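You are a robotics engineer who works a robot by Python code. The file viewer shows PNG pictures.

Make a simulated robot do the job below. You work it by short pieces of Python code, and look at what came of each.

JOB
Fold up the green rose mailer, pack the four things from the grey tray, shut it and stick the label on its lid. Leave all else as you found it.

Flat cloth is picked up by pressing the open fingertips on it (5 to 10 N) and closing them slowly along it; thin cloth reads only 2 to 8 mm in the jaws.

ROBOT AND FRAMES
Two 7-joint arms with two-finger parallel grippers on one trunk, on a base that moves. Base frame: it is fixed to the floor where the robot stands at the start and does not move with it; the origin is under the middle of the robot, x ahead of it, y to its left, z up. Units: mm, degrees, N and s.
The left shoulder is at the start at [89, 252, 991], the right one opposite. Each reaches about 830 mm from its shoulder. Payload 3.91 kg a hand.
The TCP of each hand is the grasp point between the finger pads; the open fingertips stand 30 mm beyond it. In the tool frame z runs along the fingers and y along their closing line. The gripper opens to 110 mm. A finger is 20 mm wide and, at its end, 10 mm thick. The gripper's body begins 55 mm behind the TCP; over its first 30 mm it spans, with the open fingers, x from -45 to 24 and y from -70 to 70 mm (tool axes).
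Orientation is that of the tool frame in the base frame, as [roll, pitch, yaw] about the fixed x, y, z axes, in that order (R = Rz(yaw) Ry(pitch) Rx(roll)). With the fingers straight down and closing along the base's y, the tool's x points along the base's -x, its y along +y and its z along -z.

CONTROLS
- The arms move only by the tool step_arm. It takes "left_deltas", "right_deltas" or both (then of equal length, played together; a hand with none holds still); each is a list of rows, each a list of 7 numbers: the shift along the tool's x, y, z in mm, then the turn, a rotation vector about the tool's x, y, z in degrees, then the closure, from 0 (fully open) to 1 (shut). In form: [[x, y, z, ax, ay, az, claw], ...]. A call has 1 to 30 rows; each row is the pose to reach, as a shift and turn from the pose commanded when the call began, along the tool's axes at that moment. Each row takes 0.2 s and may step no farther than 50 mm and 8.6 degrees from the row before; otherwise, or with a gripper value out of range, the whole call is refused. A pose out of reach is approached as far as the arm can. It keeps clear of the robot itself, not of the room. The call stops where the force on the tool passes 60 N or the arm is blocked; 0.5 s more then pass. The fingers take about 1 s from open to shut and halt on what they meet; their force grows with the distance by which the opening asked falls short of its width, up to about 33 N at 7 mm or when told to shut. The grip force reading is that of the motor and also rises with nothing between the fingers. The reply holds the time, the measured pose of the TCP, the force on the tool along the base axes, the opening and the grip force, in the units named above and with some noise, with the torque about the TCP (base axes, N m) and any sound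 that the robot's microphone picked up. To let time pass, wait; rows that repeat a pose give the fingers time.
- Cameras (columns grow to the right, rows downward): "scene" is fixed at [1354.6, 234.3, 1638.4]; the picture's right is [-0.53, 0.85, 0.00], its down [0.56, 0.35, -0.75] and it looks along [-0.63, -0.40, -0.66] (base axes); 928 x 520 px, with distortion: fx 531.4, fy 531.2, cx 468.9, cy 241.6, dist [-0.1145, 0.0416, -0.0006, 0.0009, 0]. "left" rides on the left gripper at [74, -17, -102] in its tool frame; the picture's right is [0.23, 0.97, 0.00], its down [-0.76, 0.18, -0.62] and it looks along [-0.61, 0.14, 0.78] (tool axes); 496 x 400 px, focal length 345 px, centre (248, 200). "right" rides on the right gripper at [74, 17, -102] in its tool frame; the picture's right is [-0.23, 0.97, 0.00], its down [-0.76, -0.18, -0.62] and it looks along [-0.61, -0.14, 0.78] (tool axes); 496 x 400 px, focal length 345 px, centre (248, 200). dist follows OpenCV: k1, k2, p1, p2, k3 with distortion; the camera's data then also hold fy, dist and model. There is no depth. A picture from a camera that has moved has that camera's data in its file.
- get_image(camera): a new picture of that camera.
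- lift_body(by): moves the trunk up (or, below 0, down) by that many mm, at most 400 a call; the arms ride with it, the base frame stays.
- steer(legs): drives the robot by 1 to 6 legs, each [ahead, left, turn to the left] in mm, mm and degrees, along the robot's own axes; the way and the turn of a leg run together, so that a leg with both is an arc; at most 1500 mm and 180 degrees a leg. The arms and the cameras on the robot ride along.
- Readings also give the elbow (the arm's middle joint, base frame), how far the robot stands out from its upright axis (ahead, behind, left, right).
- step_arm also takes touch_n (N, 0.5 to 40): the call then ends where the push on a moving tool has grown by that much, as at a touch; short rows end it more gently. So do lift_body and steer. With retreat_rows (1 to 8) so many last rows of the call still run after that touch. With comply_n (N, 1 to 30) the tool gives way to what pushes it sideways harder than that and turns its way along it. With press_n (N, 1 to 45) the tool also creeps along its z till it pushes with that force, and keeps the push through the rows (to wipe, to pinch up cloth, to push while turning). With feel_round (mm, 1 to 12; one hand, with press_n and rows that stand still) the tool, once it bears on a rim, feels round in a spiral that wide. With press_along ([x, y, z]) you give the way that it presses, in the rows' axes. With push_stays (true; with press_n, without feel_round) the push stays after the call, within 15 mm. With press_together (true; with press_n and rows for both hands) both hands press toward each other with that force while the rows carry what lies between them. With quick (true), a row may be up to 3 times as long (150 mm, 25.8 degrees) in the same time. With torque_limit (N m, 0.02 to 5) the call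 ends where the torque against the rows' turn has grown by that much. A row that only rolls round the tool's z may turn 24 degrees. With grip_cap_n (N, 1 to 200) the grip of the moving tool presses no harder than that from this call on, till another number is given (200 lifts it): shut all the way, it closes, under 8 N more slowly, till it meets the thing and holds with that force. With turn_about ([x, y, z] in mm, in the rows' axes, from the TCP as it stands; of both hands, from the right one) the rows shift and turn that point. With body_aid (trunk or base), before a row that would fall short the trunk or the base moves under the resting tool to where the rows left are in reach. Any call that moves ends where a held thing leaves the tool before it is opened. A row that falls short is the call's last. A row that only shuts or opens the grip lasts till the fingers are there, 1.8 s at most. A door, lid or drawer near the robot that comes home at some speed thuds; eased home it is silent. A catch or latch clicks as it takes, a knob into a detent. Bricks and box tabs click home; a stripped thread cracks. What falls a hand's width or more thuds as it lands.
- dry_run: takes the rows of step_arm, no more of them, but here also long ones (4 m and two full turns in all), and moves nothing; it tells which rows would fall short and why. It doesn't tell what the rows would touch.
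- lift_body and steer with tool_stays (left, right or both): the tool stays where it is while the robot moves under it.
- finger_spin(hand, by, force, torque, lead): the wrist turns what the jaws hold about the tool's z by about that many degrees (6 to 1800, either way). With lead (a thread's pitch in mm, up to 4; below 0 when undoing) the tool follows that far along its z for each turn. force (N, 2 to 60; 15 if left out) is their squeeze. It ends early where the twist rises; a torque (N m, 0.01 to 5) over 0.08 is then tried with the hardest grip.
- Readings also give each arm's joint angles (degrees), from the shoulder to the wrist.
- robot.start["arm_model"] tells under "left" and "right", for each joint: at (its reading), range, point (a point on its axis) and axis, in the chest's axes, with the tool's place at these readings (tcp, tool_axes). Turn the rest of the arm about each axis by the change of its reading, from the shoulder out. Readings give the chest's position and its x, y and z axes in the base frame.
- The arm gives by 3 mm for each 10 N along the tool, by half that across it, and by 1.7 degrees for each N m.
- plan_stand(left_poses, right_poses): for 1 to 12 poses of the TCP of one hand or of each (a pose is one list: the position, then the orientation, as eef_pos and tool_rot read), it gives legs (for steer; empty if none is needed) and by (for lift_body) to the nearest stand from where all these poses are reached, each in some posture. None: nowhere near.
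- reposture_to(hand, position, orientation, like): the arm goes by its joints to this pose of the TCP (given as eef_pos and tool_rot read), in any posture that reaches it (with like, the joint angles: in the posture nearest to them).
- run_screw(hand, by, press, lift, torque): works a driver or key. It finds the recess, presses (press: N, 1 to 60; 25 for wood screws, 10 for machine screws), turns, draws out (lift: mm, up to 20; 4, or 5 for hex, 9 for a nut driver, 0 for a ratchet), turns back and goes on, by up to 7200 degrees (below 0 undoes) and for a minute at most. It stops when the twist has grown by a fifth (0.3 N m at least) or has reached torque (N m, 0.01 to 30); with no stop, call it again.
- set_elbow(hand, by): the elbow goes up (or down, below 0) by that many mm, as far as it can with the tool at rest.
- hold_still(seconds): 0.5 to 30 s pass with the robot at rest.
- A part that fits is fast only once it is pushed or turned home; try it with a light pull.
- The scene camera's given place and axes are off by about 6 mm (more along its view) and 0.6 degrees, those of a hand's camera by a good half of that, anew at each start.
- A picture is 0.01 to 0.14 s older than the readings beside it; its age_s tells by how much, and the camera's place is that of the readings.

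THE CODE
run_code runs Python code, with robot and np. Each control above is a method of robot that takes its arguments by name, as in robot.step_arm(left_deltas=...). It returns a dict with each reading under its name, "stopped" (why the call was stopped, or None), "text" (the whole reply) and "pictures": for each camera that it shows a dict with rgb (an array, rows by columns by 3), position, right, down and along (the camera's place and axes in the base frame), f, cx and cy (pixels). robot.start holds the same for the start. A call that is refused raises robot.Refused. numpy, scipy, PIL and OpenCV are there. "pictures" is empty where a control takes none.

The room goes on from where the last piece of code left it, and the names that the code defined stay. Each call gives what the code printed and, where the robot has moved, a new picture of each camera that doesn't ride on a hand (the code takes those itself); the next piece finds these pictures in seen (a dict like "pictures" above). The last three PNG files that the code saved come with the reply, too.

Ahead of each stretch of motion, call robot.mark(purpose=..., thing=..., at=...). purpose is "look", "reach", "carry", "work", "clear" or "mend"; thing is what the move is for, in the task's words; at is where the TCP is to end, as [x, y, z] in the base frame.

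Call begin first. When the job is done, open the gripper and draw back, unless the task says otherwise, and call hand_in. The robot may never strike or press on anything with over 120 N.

Request:
begin()

```text
The code runs in /workdir/runs/start0.
clock: 0.0
left_eef_pos: [546.2, 166.6, 1039.5]
left_tool_rot: [-179.9, -0.1, 180.0]
left_contact_force: [-0.3, 0.1, 0.5]
left_ft_torque: [0.04, -0.02, 0.01]
left_width: 110.1
left_grip_force: 0.0
left_joint angles: [144.4, 28.6, -75.4, 81.9, -76.1, 114.7, -121.6]
left_elbow: [378.4, 382.9, 1094.2]
right_eef_pos: [391.3, -181.0, 966.5]
right_tool_rot: [-180.0, 0.0, 180.0]
right_contact_force: [0.1, 0.2, 0.7]
right_ft_torque: [0.04, 0.01, 0.02]
right_width: 109.9
right_grip_force: 0.1
right_joint angles: [146.4, 46.6, -80.2, 124.5, -64.2, 101.6, -98.2]
right_elbow: [323.6, -472.1, 1083.5]
trunk travel left (down, up): [-250.0, 264.0]
robot x, y, heading: [-0.1, 2.2, 0.0]
stands out: [598.0, 321.0, 461.0, 542.0]
chest position: [72.9, 0.4, 1002.5]
chest axes: [[0.8068, 0.0, -0.5908], [0.0, 1.0, 0.0], [0.5908, 0.0, 0.8068]]
at 0 s; pictures: scene
```

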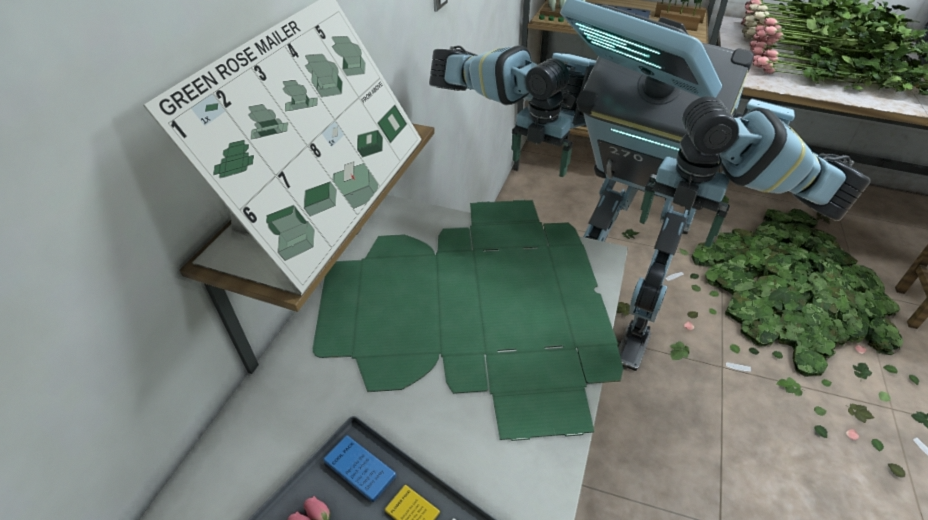

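```python
import numpy as np, cv2
from PIL import Image
print(robot.start.keys())
print({k:v for k,v in robot.start.items() if k not in('pictures','text')})
P={}
for c in ['scene','left','right']:
    r=robot.get_image(camera=c)
    p=r['pictures'][c]
    P[c]=p
    print(c,{k:v for k,v in p.items() if k!='rgb'})
Image.fromarray(P['left']['rgb']).resize((992,800),Image.LANCZOS).save('l.png')
Image.fromarray(P['right']['rgb']).resize((992,800),Image.LANCZOS).save('r.png')
Image.fromarray(P['scene']['rgb']).resize((1856,1040),Image.LANCZOS).save('s.png')
```

```text
dict_keys(['stopped', 'text', 'clock', 'left_eef_pos', 'left_tool_rot', 'left_contact_force', 'left_ft_torque', 'left_width', 'left_grip_force', 'left_joint angles', 'left_elbow', 'right_eef_pos', 'right_tool_rot', 'right_contact_force', 'right_ft_torque', 'right_width', 'right_grip_force', 'right_joint angles', 'right_elbow', 'trunk travel left (down, up)', 'robot x, y, heading', 'stands out', 'chest position', 'chest axes', 'pictures', 'arm_model'])
{'stopped': None, 'clock': 0.0, 'left_eef_pos': [546.2, 166.6, 1039.5], 'left_tool_rot': [-179.9, -0.1, 180.0], 'left_contact_force': [-0.3, 0.1, 0.5], 'left_ft_torque': [0.04, -0.02, 0.01], 'left_width': 110.1, 'left_grip_force': 0.0, 'left_joint angles': [144.4, 28.6, -75.4, 81.9, -76.1, 114.7, -121.6], 'left_elbow': [378.4, 382.9, 1094.2], 'right_eef_pos': [391.3, -181.0, 966.5], 'right_tool_rot': [-180.0, 0.0, 180.0], 'right_contact_force': [0.1, 0.2, 0.7], 'right_ft_torque': [0.04, 0.01, 0.02], 'right_width': 109.9, 'right_grip_force': 0.1, 'right_joint angles': [146.4, 46.6, -80.2, 124.5, -64.2, 101.6, -98.2], 'right_elbow': [323.6, -472.1, 1083.5], 'trunk travel left (down, up)': [-250.0, 264.0], 'robot x, y, heading': [-0.1, 2.2, 0.0], 'stands out': [598.0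, 321.0, 461.0, 542.0], 'chest position': [72.9, 0.4, 1002.5], 'chest axes': [[0.8068, 0.0, -0.5908], [0.0, 1.0, 0.0], [0.5908, 0.0, 0.8068]], 'arm_model': {'left': {'at': [144.43, 28.59, -75.43, 81.87, -76.14, 114.75, -121.58], 'range': [[-66.0, 170.0], [-23.0, 147.0], [-147.0, 147.0], [2.0, 144.0], [-164.0, 164.0], [-115.0, 115.0], [-172.0, 172.0]], 'point': [[20.0, 182.0, 0.0], [20.0, 252.0, 0.0], [71.0, 299.8, 71.3], [191.9, 385.7, 253.4], [220.2, 327.5, 333.2], [248.7, 165.9, 462.5], [281.2, 165.9, 418.1]], 'axis': [[0.0, -1.0, 0.0], [-0.8134, 0.0, 0.5817], [-0.5108, -0.4785, -0.7142], [0.8573, -0.2209, -0.4651], [-0.1364, 0.7736, -0.6188], [0.6874, 0.5237, 0.5032], [-0.5908, 0.0001, 0.8068]], 'slides': [False, False, False, False, False, False, False], 'tcp': [361.0, 165.9, 309.2], 'tool_axes': [[-0.8068, -0.0001, -0.5908], [0.0, 1.0, -0.0002], [0.5908, -0.0001, -0.8068]]}, 'right': {'at': [146.36, 46.56, -80.15, 124.47, -64.24, 101.62, -98.19], 'range': [[-66.0, 170.0], [-23.0, 147.0], [-147.0, 147.0], [2.0, 144.0], [-164.0, 164.0], [-115.0, 115.0], [-172.0, 172.0]], 'point': [[20.0, -182.0, 0.0], [20.0, -252.0, 0.0], [58.0, -324.5, 57.2], [154.4, -473.3, 211.2], [167.5, -384.5, 261.2], [166.2, -181.9, 312.4], [198.7, -181.9, 268.0]], 'axis': [[0.0, -1.0, 0.0], [0.8326, 0.0, -0.5539], [0.3809, -0.7261, 0.5725], [-0.8891, -0.1176, 0.4424], [-0.0063, 0.9695, 0.2451], [-0.7986, 0.1427, -0.5847], [0.5907, 0.0001, -0.8069]], 'slides': [False, False, False, False, False, False, False], 'tcp': [278.4, -181.9, 159.1], 'tool_axes': [[-0.8069, 0.0002, -0.5907], [0.0002, 1.0, 0.0002], [0.5907, 0.0001, -0.8069]]}}}
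scene {'position': array([1354.6,  234.3, 1638.4]), 'right': array([-0.5313,  0.8472,  0.    ]), 'down': array([ 0.5629,  0.353 , -0.7474]), 'along': array([-0.6332, -0.3971, -0.6644]), 'f': 531.4, 'cx': 468.9, 'cy': 241.6, 'fy': 531.2, 'dist': array([-0.1145,  0.0416, -0.0006,  0.0009,  0.    ]), 'model': 'radial', 'age_s': 0.025}
left {'position': array([ 474.2,  149. , 1140.5]), 'right': array([-2.275e-01,  9.737e-01, -9.000e-04]), 'down': array([0.7623, 0.1787, 0.6222]), 'along': array([ 0.606 ,  0.1409, -0.7829]), 'f': 344.9, 'cx': 248.0, 'cy': 200.0, 'age_s': 0.029}
right {'position': array([ 319.9, -164. , 1069.7]), 'right': array([2.284e-01, 9.736e-01, 3.000e-04]), 'down': array([ 0.762 , -0.179 ,  0.6224]), 'along': array([ 0.6059, -0.142 , -0.7828]), 'f': 344.9, 'cx': 248.0, 'cy': 200.0, 'age_s': 0.027}
at 0 s; pictures: l.png, r.png, s.png
```

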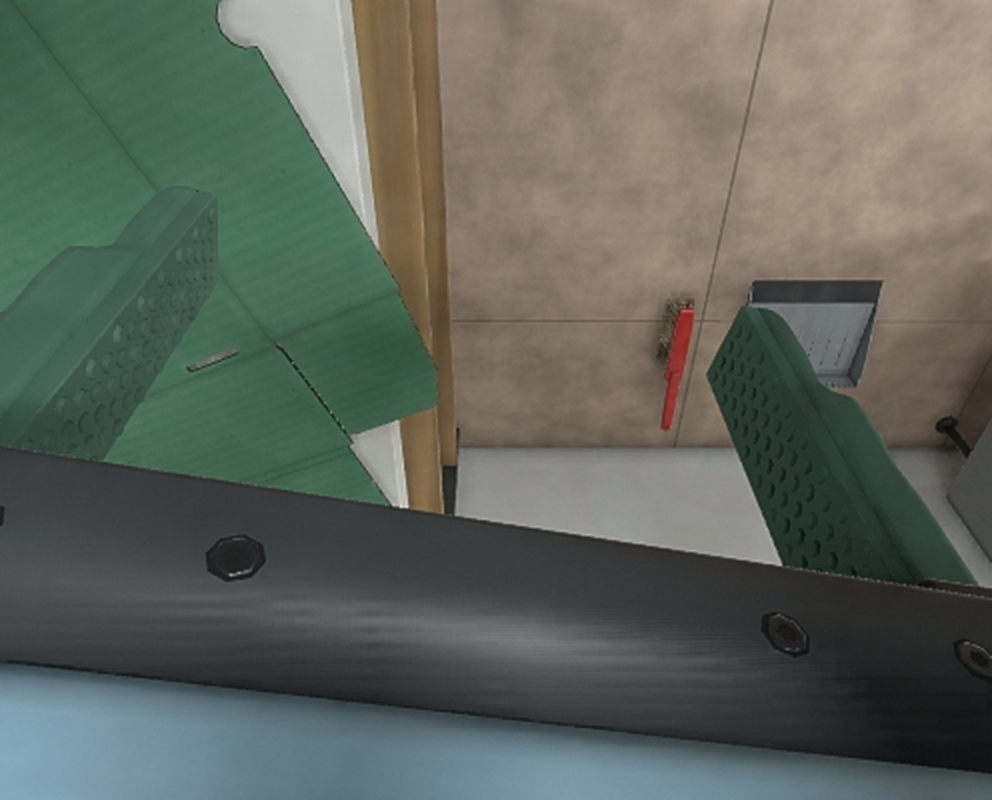

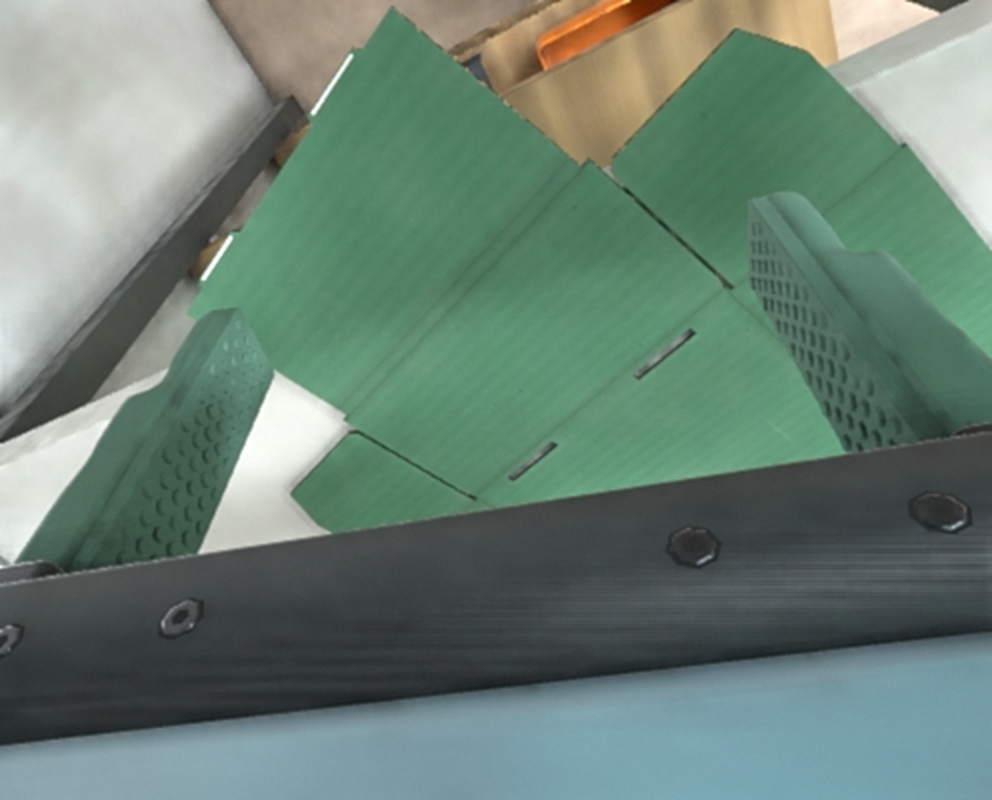

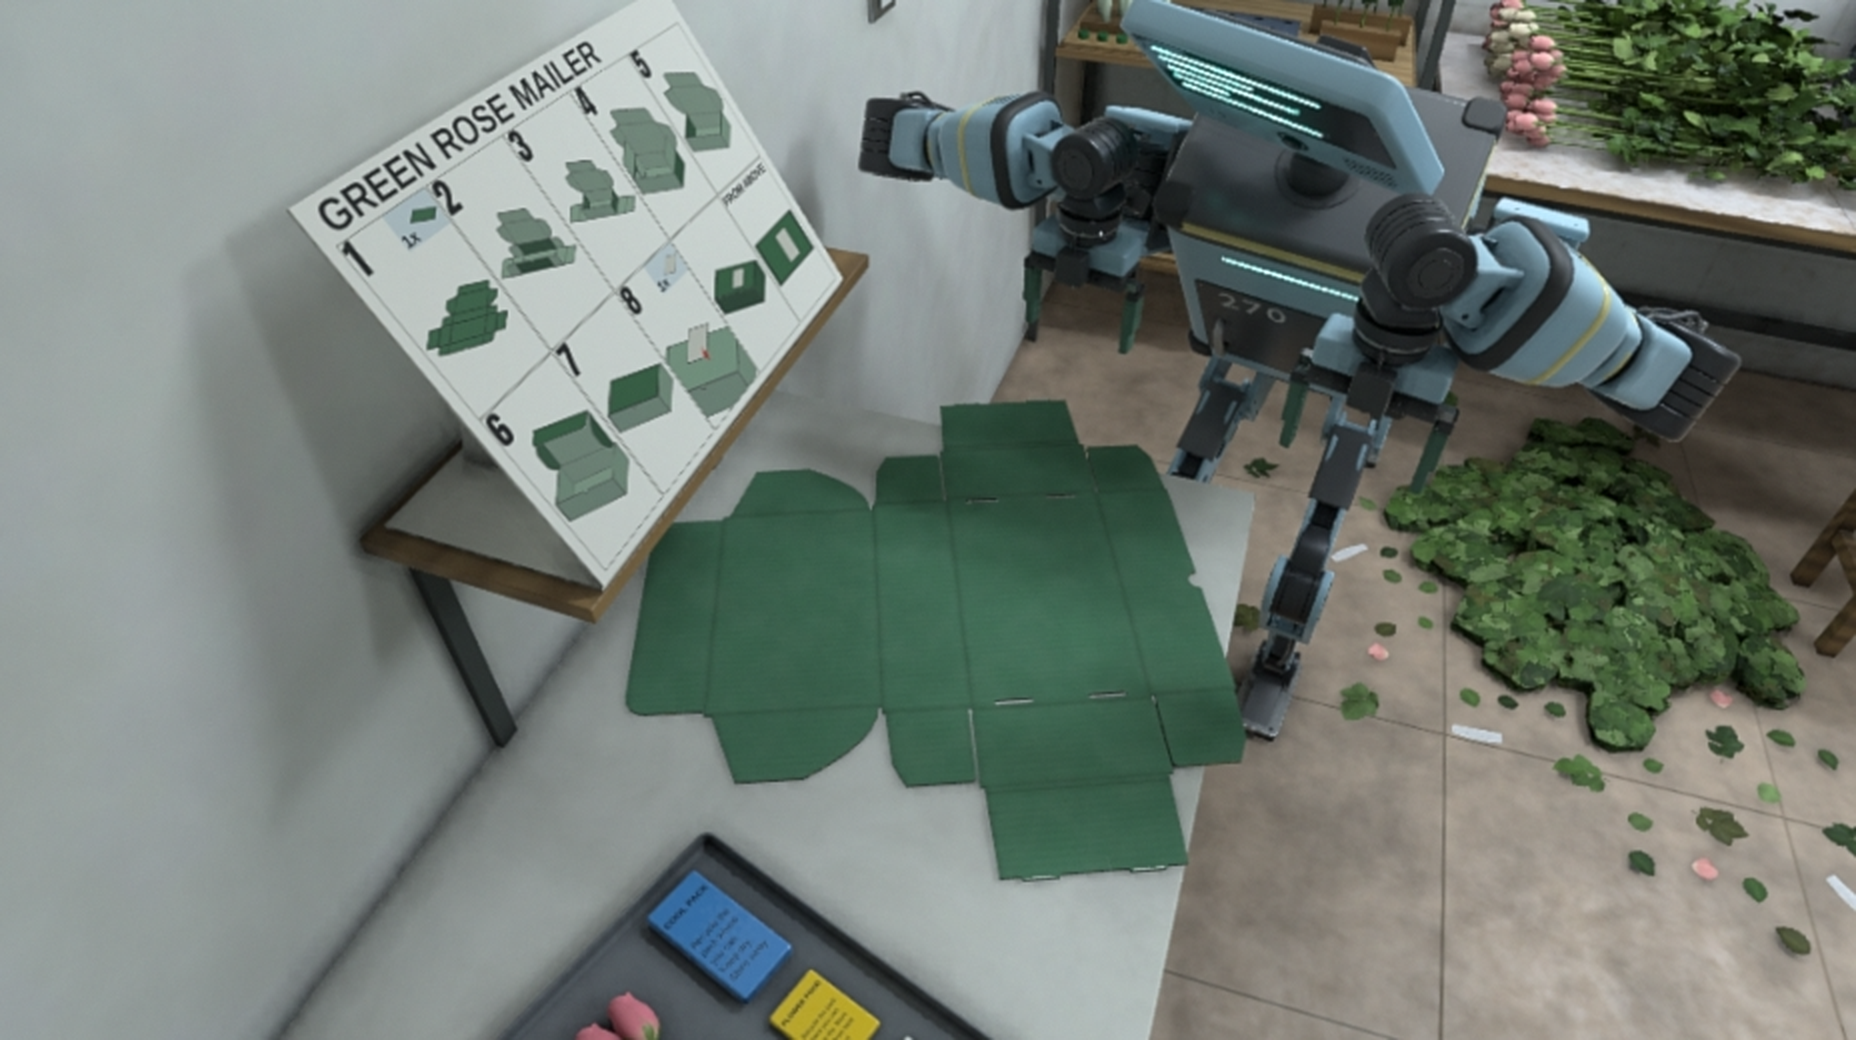

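```python
def avg(cam,n=8):
    acc=None
    for i in range(n):
        p=robot.get_image(camera=cam)['pictures'][cam]
        acc=p['rgb'].astype(float) if acc is None else acc+p['rgb']
    q=dict(p); q['rgb']=np.clip(acc/n,0,255).astype(np.uint8)
    return q
S0=avg('scene',10)
im=S0['rgb']
# rectify board
src=np.float32([[144,104],[334,-6],[422,140],[301,294]])
dst=np.float32([[0,0],[1600,0],[1600,1100],[0,1100]])
H=cv2.getPerspectiveTransform(src,dst)
w=cv2.warpPerspective(im,H,(1600,1100),flags=cv2.INTER_CUBIC)
Image.fromarray(w).save('board.png')
Image.fromarray(im[180:460,300:640]).resize((1700,1400),Image.BICUBIC).save('blank.png')
print(robot.get_image(camera='scene')['text'])
```

```text
taken
at 0 s; pictures: board.png, blank.png
```

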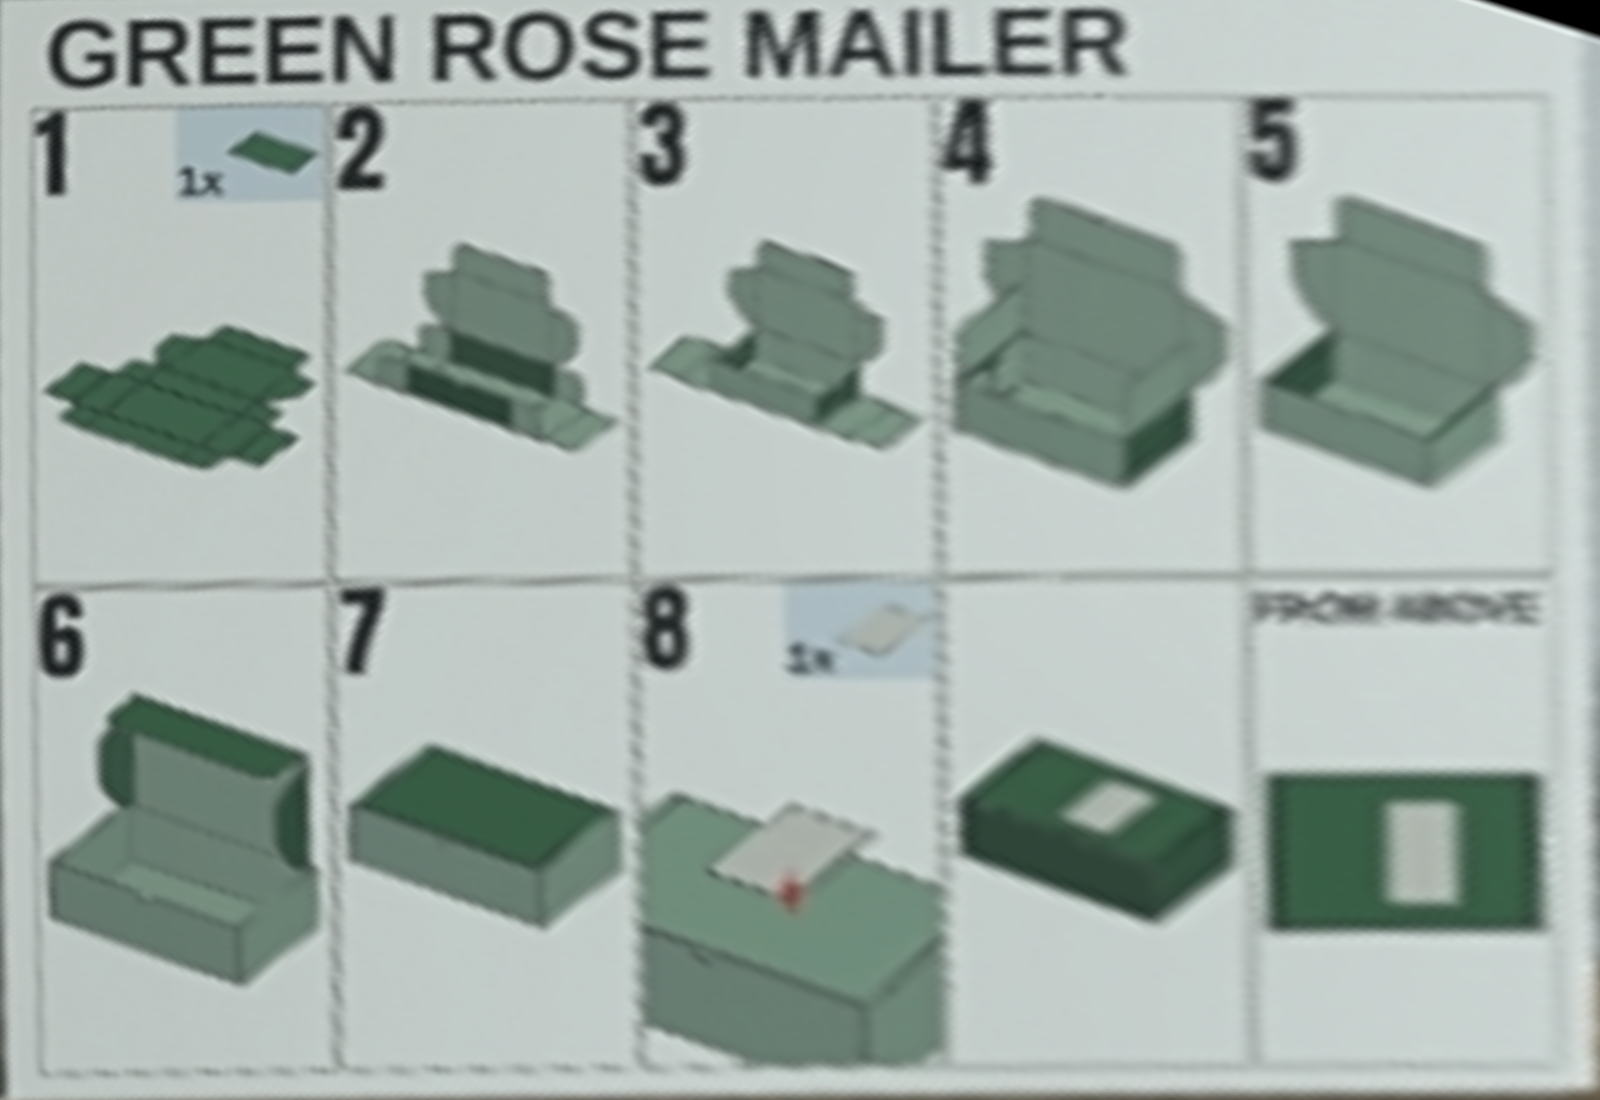

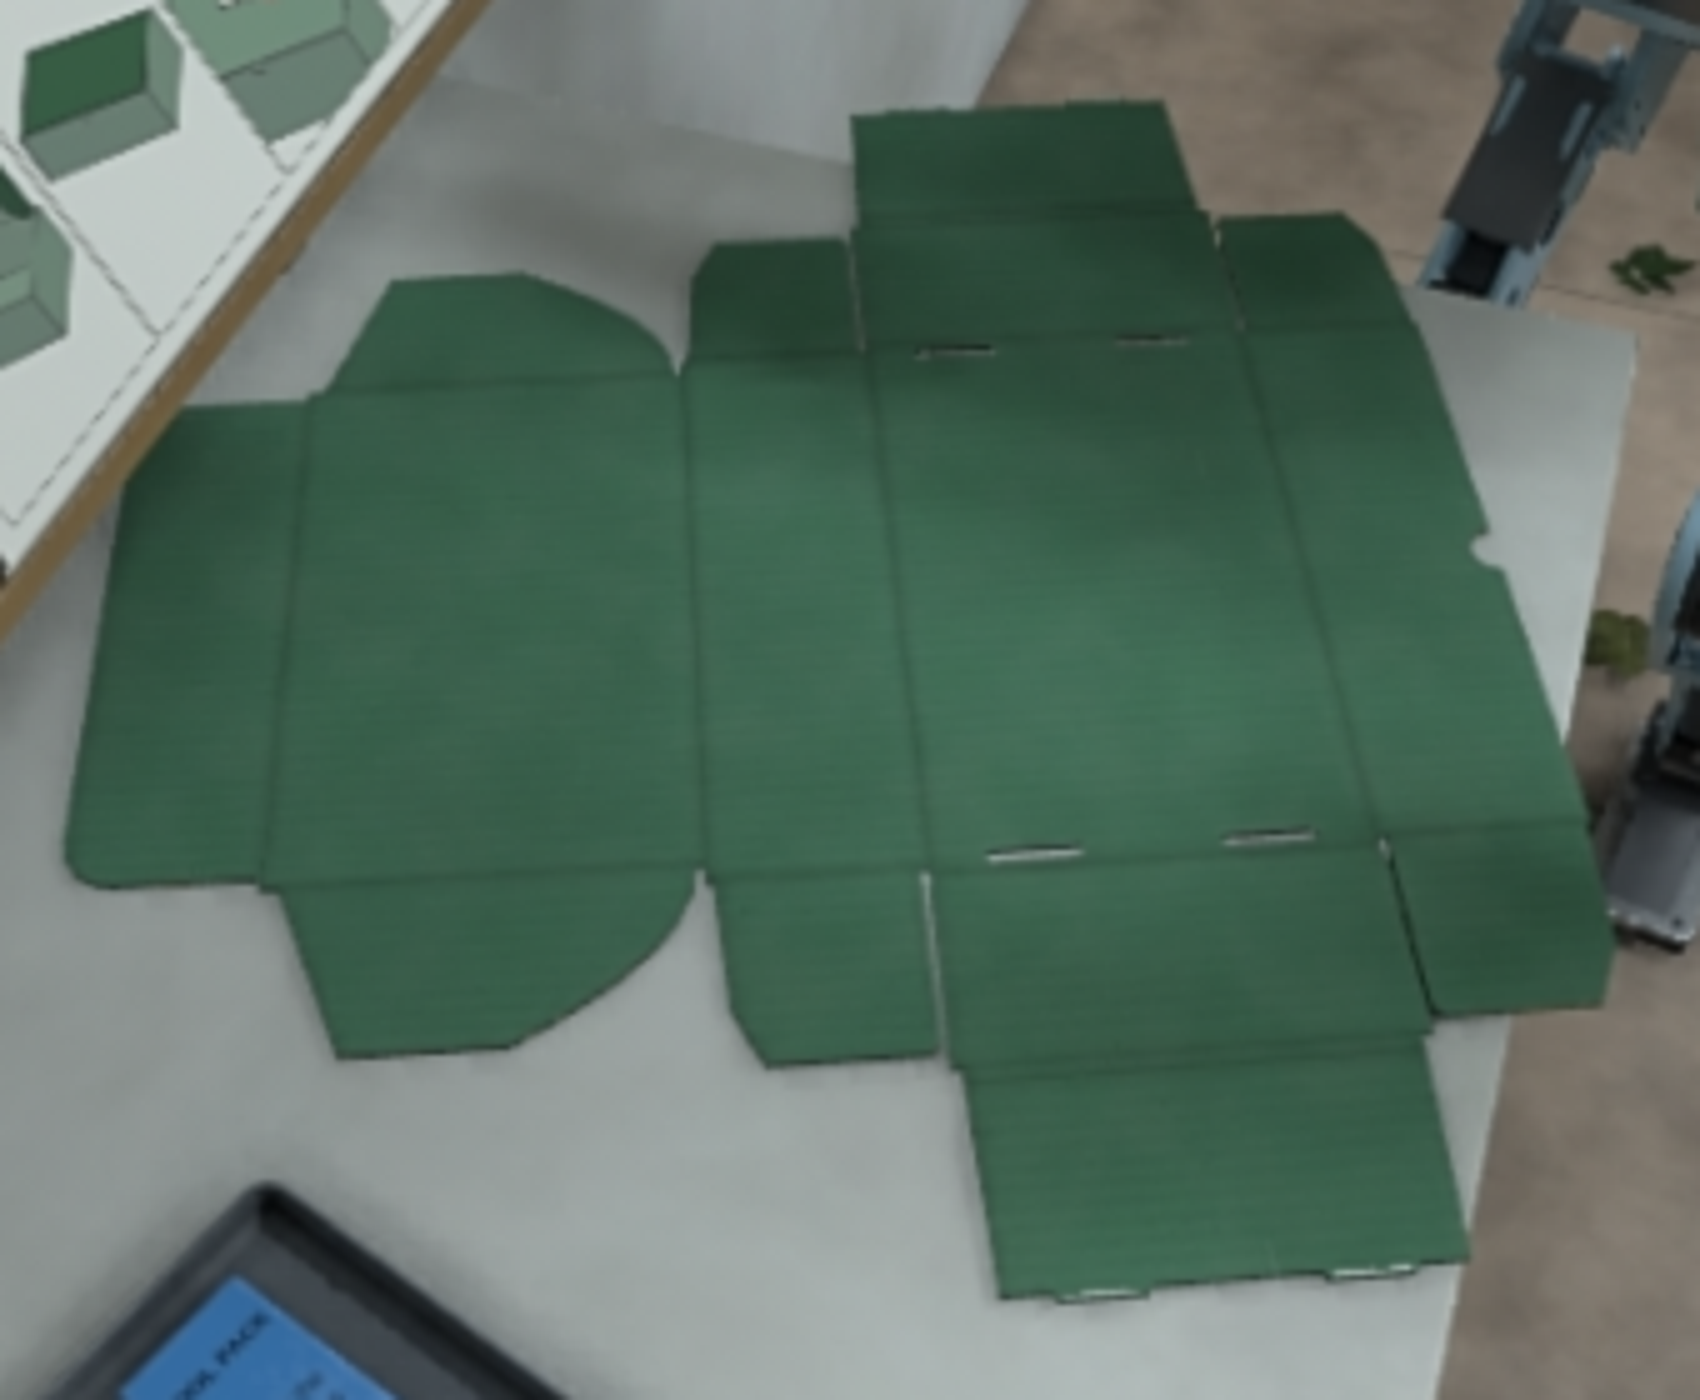

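```python
def Rcam(p): return np.array([p['right'],p['down'],p['along']],float)
def Kof(p): return np.array([[p['f'],0,p['cx']],[0,p.get('fy',p['f']),p['cy']],[0,0,1.]])
def ray(p,u,v):
    if 'dist' in p:
        xy=cv2.undistortPointsIter(np.array([[[u,v]]],float),Kof(p),np.array(p['dist'],float),None,None,(3,50,1e-9))[0,0]
    else: xy=np.array([(u-p['cx'])/p['f'],(v-p['cy'])/p['f']])
    d=Rcam(p).T@np.array([xy[0],xy[1],1.]); return np.array(p['position'],float),d/np.linalg.norm(d)
def onz(p,u,v,z):
    o,d=ray(p,u,v); return o+d*(z-o[2])/d[2]
def proj(p,X):
    X=np.atleast_2d(np.array(X,float)); c=(X-np.array(p['position']))@Rcam(p).T
    x=c[:,0]/c[:,2]; y=c[:,1]/c[:,2]
    if 'dist' in p:
        k1,k2,p1,p2,k3=p['dist']; r2=x*x+y*y; s=1+k1*r2+k2*r2*r2+k3*r2**3
        x,y=x*s+2*p1*x*y+p2*(r2+2*x*x), y*s+p1*(r2+2*y*y)+2*p2*x*y
    out=np.stack([p['f']*x+p['cx'],p.get('fy',p['f'])*y+p['cy']],1)
    out[c[:,2]<=1]=-1e4
    return out
def tri(obs):
    A=np.zeros((3,3));b=np.zeros(3);R=[]
    for p,u,v in obs:
        o,d=ray(p,u,v);M=np.eye(3)-np.outer(d,d);A+=M;b+=M@o;R.append((o,d))
    X=np.linalg.solve(A,b)
    return X,[np.linalg.norm(np.cross(X-o,d)) for o,d in R]
L0=avg('left',6);R0=avg('right',6)
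def sc(x,y): return (S0,300+(x+.5)/5-.5,180+(y+.5)/5-.5)
def h(p,x,y): return (p,(x+.5)/2-.5,(y+.5)/2-.5)
for nm,o in dict(
 slotRF=[sc(1152,341),h(R0,665,354)],
 slotRB=[sc(955,351),h(R0,533,461)],
 innerRF=[sc(1163,101),h(R0,393,8)],
 innerRB=[sc(851,116),h(R0,188,315)],
 slotLF=[sc(1268,837),h(L0,213,360)],
 earLF=[sc(1603,1003),h(L0,436,407)],
 notch=[sc(1503,571),h(L0,258,47)],
 ).items():
    X,e=tri(o);print(nm,X.round(1),np.round(e,1))
```

```text
slotRF [ 510.3 -129.4  811.9] [0.9 0.9]
slotRB [ 563.5 -202.2  810.9] [0.5 0.5]
innerRF [ 350.4 -204.9  817.8] [0.3 0.3]
innerRB [ 442.6 -332.6  813.4] [2.7 2.7]
slotLF [738.3  39.9 810.1] [0.2 0.2]
earLF [743.  175.8 810.4] [2.5 2.5]
notch [561.5  64.5 813.4] [0.8 0.8]
at 0 s; pictures: none, as the robot has not moved
```

```python
def topview(p,z,x0,x1,y0,y1,s=1.5,grid=50,frame=None):
    # picture: columns = +a (x0..x1), rows = -b (y1..y0); frame=(origin,ex,ey) else base
    W=int((x1-x0)*s);Hh=int((y1-y0)*s)
    a,b=np.meshgrid(x0+np.arange(W)/s,y1-np.arange(Hh)/s)
    if frame is None: o,ex,ey=np.zeros(3),np.array([1.,0,0]),np.array([0,1.,0])
    else: o,ex,ey=frame
    X=np.array([o[0],o[1],0])+a.reshape(-1,1)*ex+b.reshape(-1,1)*ey+np.array([0,0,z])
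    uv=proj(p,X).reshape(Hh,W,2).astype(np.float32)
    im=cv2.remap(p['rgb'],uv[...,0],uv[...,1],cv2.INTER_CUBIC).copy()
    if grid:
        ov=im.copy()
        for g in np.arange(np.ceil(x0/grid)*grid,x1,grid):
            c=int(round((g-x0)*s));cv2.line(ov,(c,0),(c,Hh),(255,255,0),1);cv2.putText(im,str(int(g)),(c+2,12),0,.45,(255,0,0),1);cv2.putText(ov,str(int(g)),(c+2,12),0,.45,(255,0,0),1)
        for g in np.arange(np.ceil(y0/grid)*grid,y1,grid):
            r=int(round((y1-g)*s));cv2.line(ov,(0,r),(W,r),(255,255,0),1);cv2.putText(im,str(int(g)),(2,r-2),0,.45,(255,0,0),1);cv2.putText(ov,str(int(g)),(2,r-2),0,.45,(255,0,0),1)
        im=cv2.addWeighted(im,.7,ov,.3,0)
    return im
Image.fromarray(topview(S0,811,200,1400,-750,350,1.3)).save('top.png')
pts=dict(baseRB=(868,345),baseRF=(1240,327),baseLB=(928,868),baseLF=(1381,836),
 frontR=(1415,325),frontL=(1589,822),backR=(682,368),backL=(703,868),lidR=(307,397),lidL=(265,886),
 innerRB=(851,116),innerRF=(1163,101),innerLB=(1000,1298),innerLF=(1468,1257),outLB=(952,1067),outLF=(1432,1028),
 tuckL=(66,860),tabCorner=(1633,340),tab2=(1440,1398),tab3=(680,127),tab4=(1405,287))
Q={}
for k,(x,y) in pts.items():
    _,u,v=sc(x,y);Q[k]=onz(S0,u,v,811);print(k,Q[k].round(1))
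```

```text
baseRB [ 581.4 -238.9  811. ]
baseRF [478.7 -98.4 811. ]
baseLB [820.6 -64.  811. ]
baseLF [715.6  77.1 811. ]
frontR [433.7 -29.2 811. ]
frontL [666.9 144.  811. ]
backR [ 639.9 -302.8  811. ]
backL [ 866.3 -136.5  811. ]
lidR [ 746.8 -436.3  811. ]
lidL [ 963.1 -272.4  811. ]
innerRB [ 438.4 -337.6  811. ]
innerRF [ 342.  -208.2  811. ]
innerLB [960.2  47.4 811. ]
innerLF [864.2 175.6 811. ]
outLB [891.4 -11.8 811. ]
outLF [785.9 128.5 811. ]
tuckL [ 995.9 -345.4  811. ]
tabCorner [388.9  62.2 811. ]
tab2 [916.2 187.7 811. ]
tab3 [ 492.3 -406.4  811. ]
tab4 [411.1 -44.  811. ]
at 0 s; pictures: top.png
```

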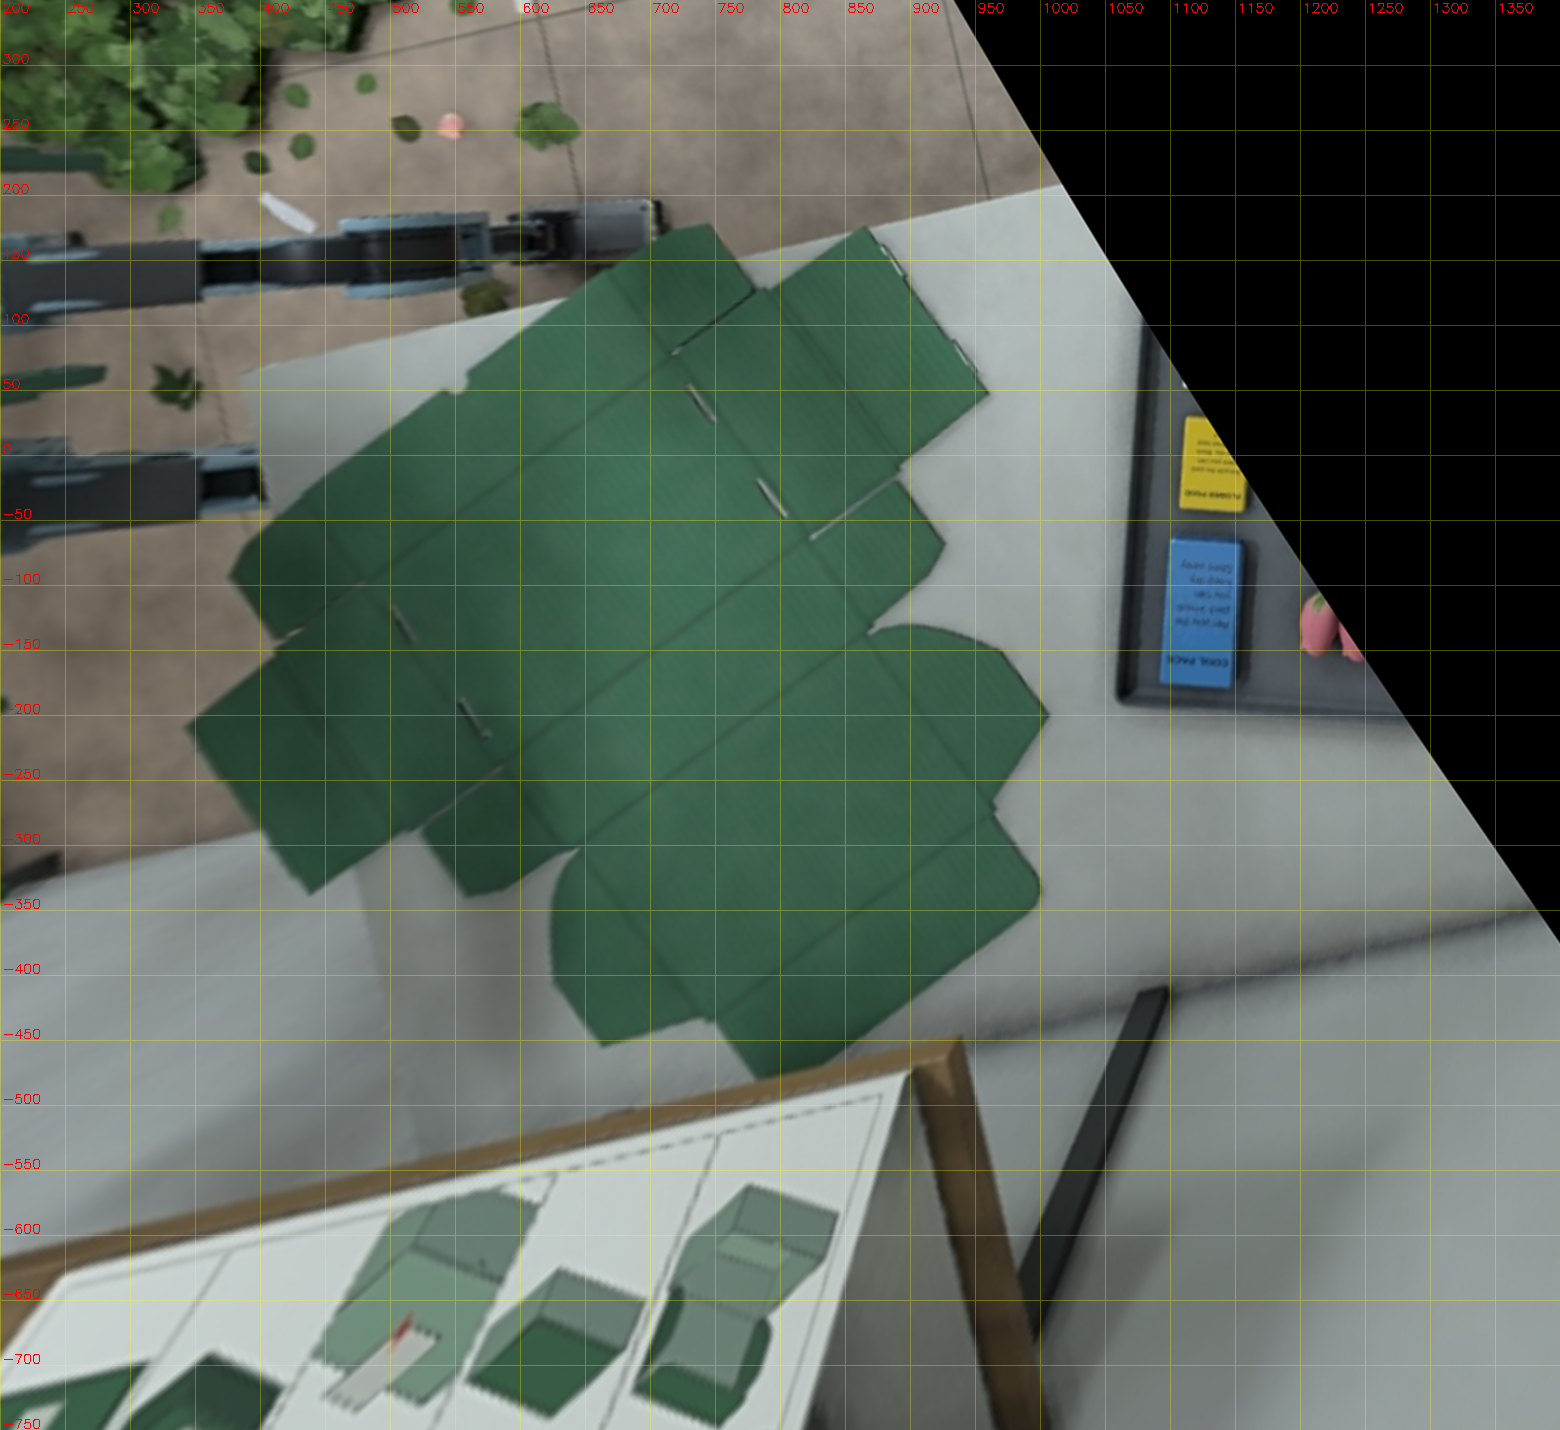

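```python
c0=(Q['baseRB']+Q['baseRF']+Q['baseLB']+Q['baseLF'])/4
eu=(Q['baseLB']-Q['baseRB']+Q['baseLF']-Q['baseRF']);eu/=np.linalg.norm(eu)
print(c0,np.degrees(np.arctan2(eu[1],eu[0])))
# view with x=-u (robot right), y=v (away)
ev=np.array([eu[1],-eu[0],0])
Image.fromarray(topview(S0,811,-380,380,-230,480,2.2,50,(c0,-eu,ev))).save('top.png')
for k in Q: print(k,np.round([(Q[k]-c0)@eu,(Q[k]-c0)@ev],1))
# wall
w1=onz(S0,152,505,808);w2=onz(S0,290,314,808);print('wall',w1,w2)
wd=(w1-w2)/np.linalg.norm(w1-w2);wn=np.array([-wd[1],wd[0],0]);print(np.degrees(np.arctan2(wd[1],wd[0])))
def onplane(p,u,v,P0,n):
    o,d=ray(p,u,v);return o+d*((P0-o)@n)/(d@n)
sb=onplane(S0,182,268,w1,wn);print('shelf back',sb)
for nm,(u,v) in dict(sf=(298,300),sf2=(434,127)).items():
    X=onz(S0,u,v,sb[2]);print(nm,X,(X-w1)@wn)
print('bracket foot',onplane(S0,253,370,w1,wn))
print('table depth',(Q['tabCorner']-w1)@wn,(Q['tab2']-w1)@wn)
for nm,(u,v) in dict(heapA=(800,372),heapB=(900,340),heapC=(695,255),foot=(630,366),stool=(905,290)).items(): print(nm,onz(S0,u,v,0).round())
for nm,(u,v) in dict(brush=(340,185),pan=(410,160),wallb=(300,223)).items(): print(nm,onz(L0,u,v,0).round())
```

```text
[649.08274825 -81.05245602 811.        ] 36.347213655937814
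baseRB [-148.1   87. ]
baseRF [-147.5  -87. ]
baseLB [148.3  87.9]
baseLF [147.3 -87.9]
frontR [-142.7 -169.4]
frontL [ 147.7 -170.7]
backR [-138.8  173.2]
backL [142.  173.4]
lidR [-131.9  344. ]
lidL [139.5 340.2]
innerRB [-321.7   81.7]
innerRF [-322.7  -79.6]
innerLB [326.7  81. ]
innerLF [325.4 -79.2]
outLB [236.2  87.8]
outLF [234.4 -87.7]
tuckL [122.7 418.5]
tabCorner [-124.7 -269.6]
tab2 [374.4 -58.1]
tab3 [-319.1  169.2]
tab4 [-169.7 -170.9]
wall [1355.99148824 -352.87576019  808.        ] [ 950.78078034 -455.63105802  808.        ]
14.22939459229365
shelf back [1121.33390211 -412.38136969 1104.92898961]
sf [1071.29749432 -218.06073164 1104.92898961] 200.65794350856558
sf2 [ 589.66243956 -328.27850963 1104.92898961] 212.2098813879117
bracket foot [1085.78488536 -421.39606188  797.75919442]
table depth 640.0695233245215 632.0578017640096
heapA [-242.  705.    0.]
heapB [-624. 1053.    0.]
heapC [-680.  185.   -0.]
foot [ 65. 133.  -0.]
stool [-962. 1075.    0.]
brush [1195.  702.    0.]
pan [1022.  919.    0.]
wallb [1432.  610.    0.]
at 0 s; pictures: top.png
```

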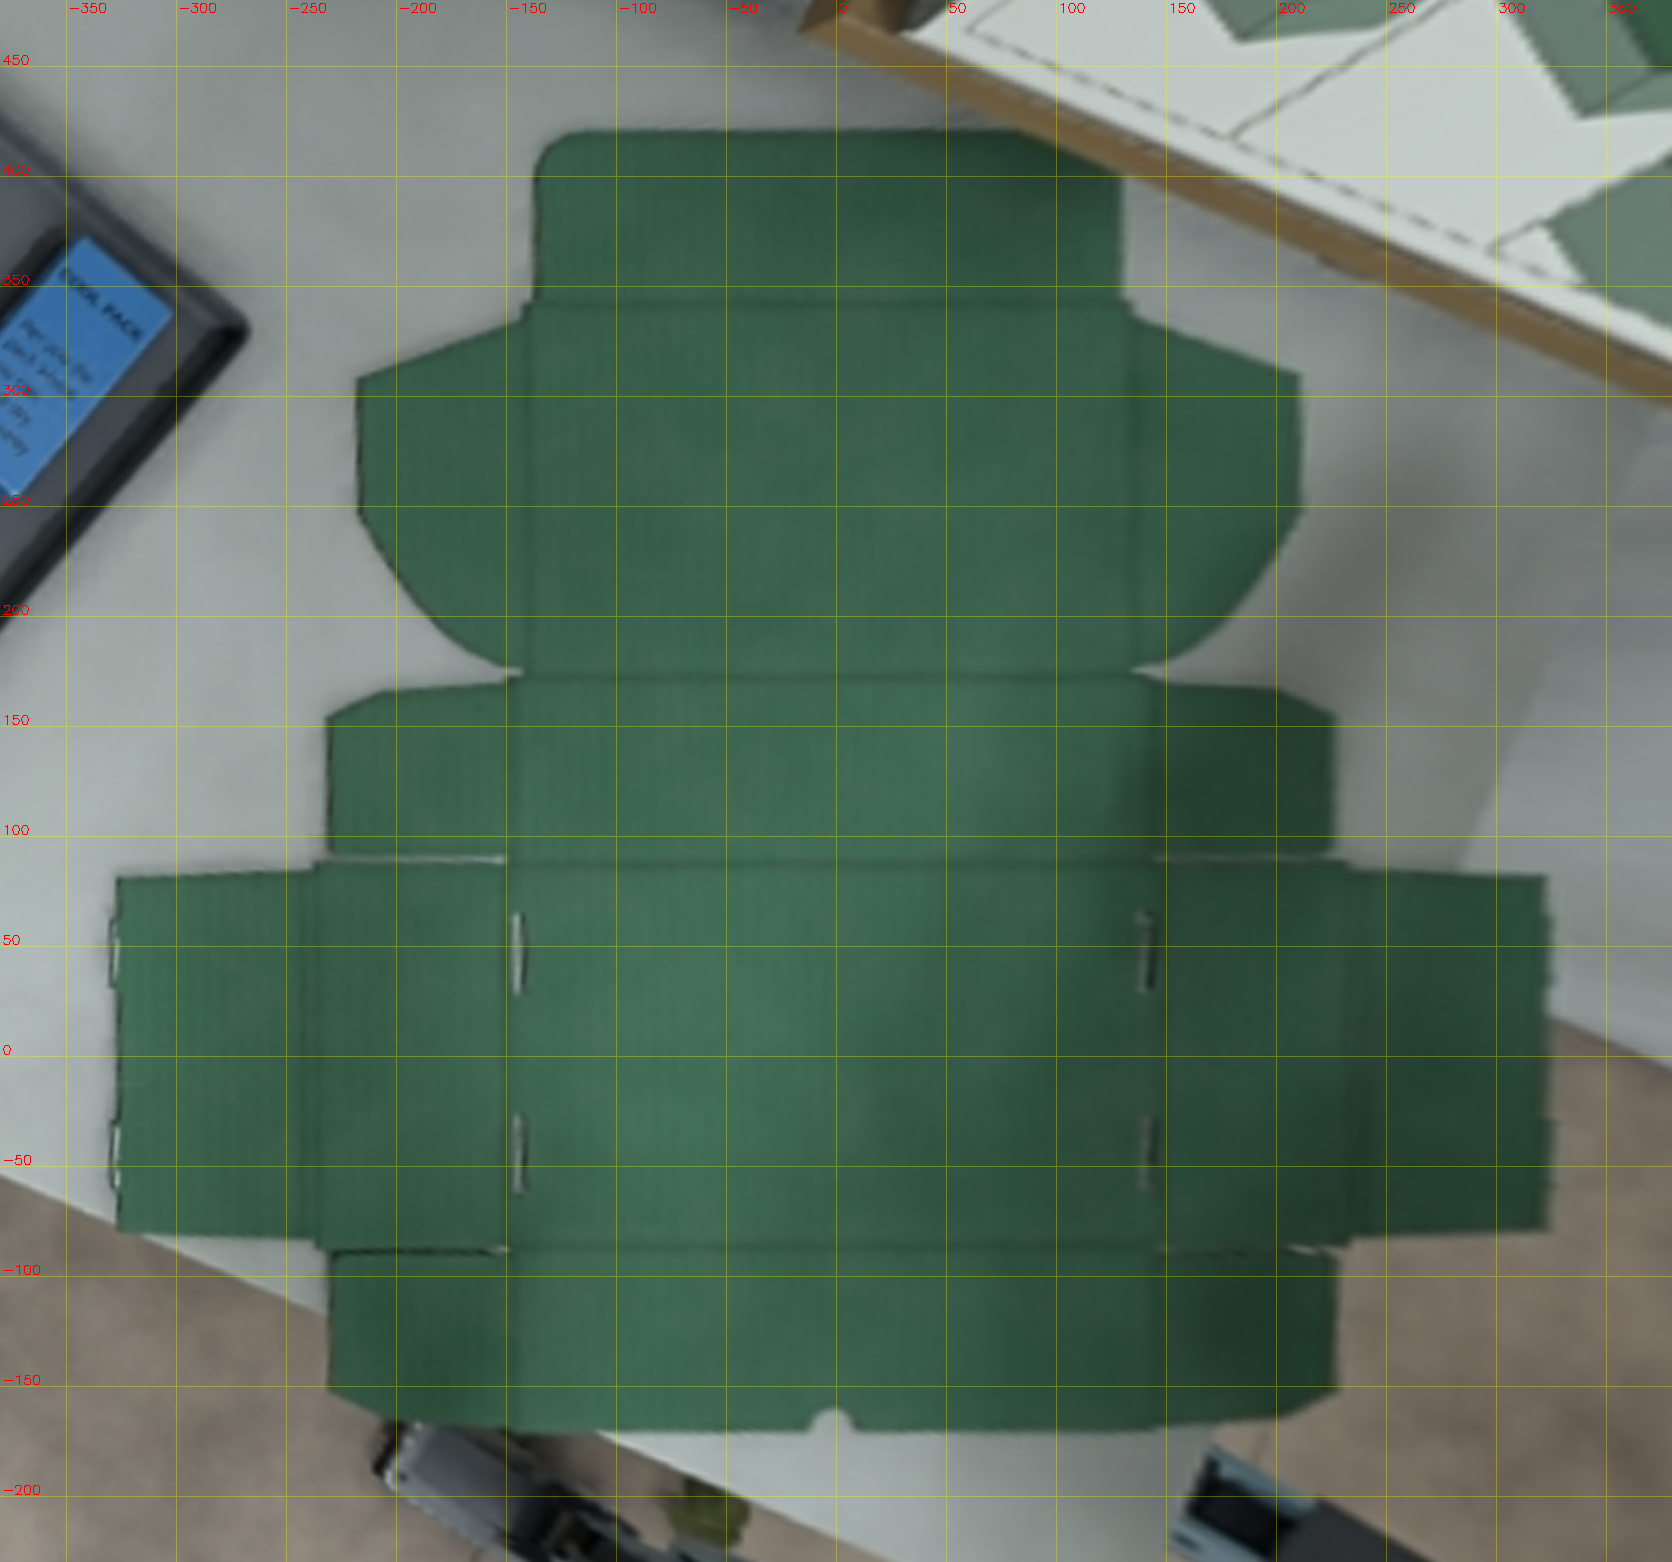

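```python
from scipy.spatial.transform import Rotation as Rot
Image.fromarray(im[60:400,150:560]).resize((1640,1360),Image.BICUBIC).save('a.png')
C0=np.array([389.,62,0]); tx=-np.array([np.cos(np.radians(13.7)),np.sin(np.radians(13.7)),0]); ty=np.array([-tx[1],tx[0],0])
print(tx,ty)
def T(X): X=np.array(X,float);return np.array([(X-C0)@tx,(X-C0)@ty,X[2]])
for uv in [(490,202),(505,180),(518,160)]: print('floor line',T(onz(S0,*uv,0)).round())
for uv in [(152,505),(200,437),(290,314),(390,195),(436,205),(581,237),(626,248),(588,459),(576,518)]: print('table',uv,T(onz(S0,*uv,808)).round())
for yw in (635,650,670,700):
    sb=onplane(S0,182,268,C0+ty*yw,ty)
    print(yw,T(sb).round(),T(onz(S0,298,300,sb[2])).round(),T(onz(S0,434,127,sb[2])).round(),T(onplane(S0,253,370,C0+ty*yw,ty)).round())
print(T(c0))
```

```text
[-0.97154912 -0.23683815 -0.        ] [ 0.23683815 -0.97154912  0.        ]
floor line [1091.  637.    0.]
floor line [1302.  616.    0.]
floor line [1514.  599.    0.]
table (152, 505) [-841.  632.  808.]
table (200, 437) [-717.  635.  808.]
table (290, 314) [-423.  636.  808.]
table (390, 195) [ 17. 610. 808.]
table (436, 205) [ 14. 480. 808.]
table (581, 237) [  8. 107. 808.]
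table (626, 248) [  2.  -0. 808.]
table (588, 459) [-540.    2.  808.]
table (576, 518) [-640.    3.  808.]
635 [-599.  635. 1104.] [-596.  434. 1104.] [-101.  427. 1104.] [-562.  635.  797.]
650 [-589.  650. 1090.] [-586.  444. 1090.] [ -79.  437. 1090.] [-551.  650.  775.]
670 [-576.  670. 1072.] [-573.  457. 1072.] [ -48.  449. 1072.] [-537.  670.  746.]
700 [-556.  700. 1044.] [-553.  476. 1044.] [  -2.  469. 1044.] [-515.  700.  702.]
[-218.80288672  200.58000368  811.        ]
at 0 s; pictures: a.png
```

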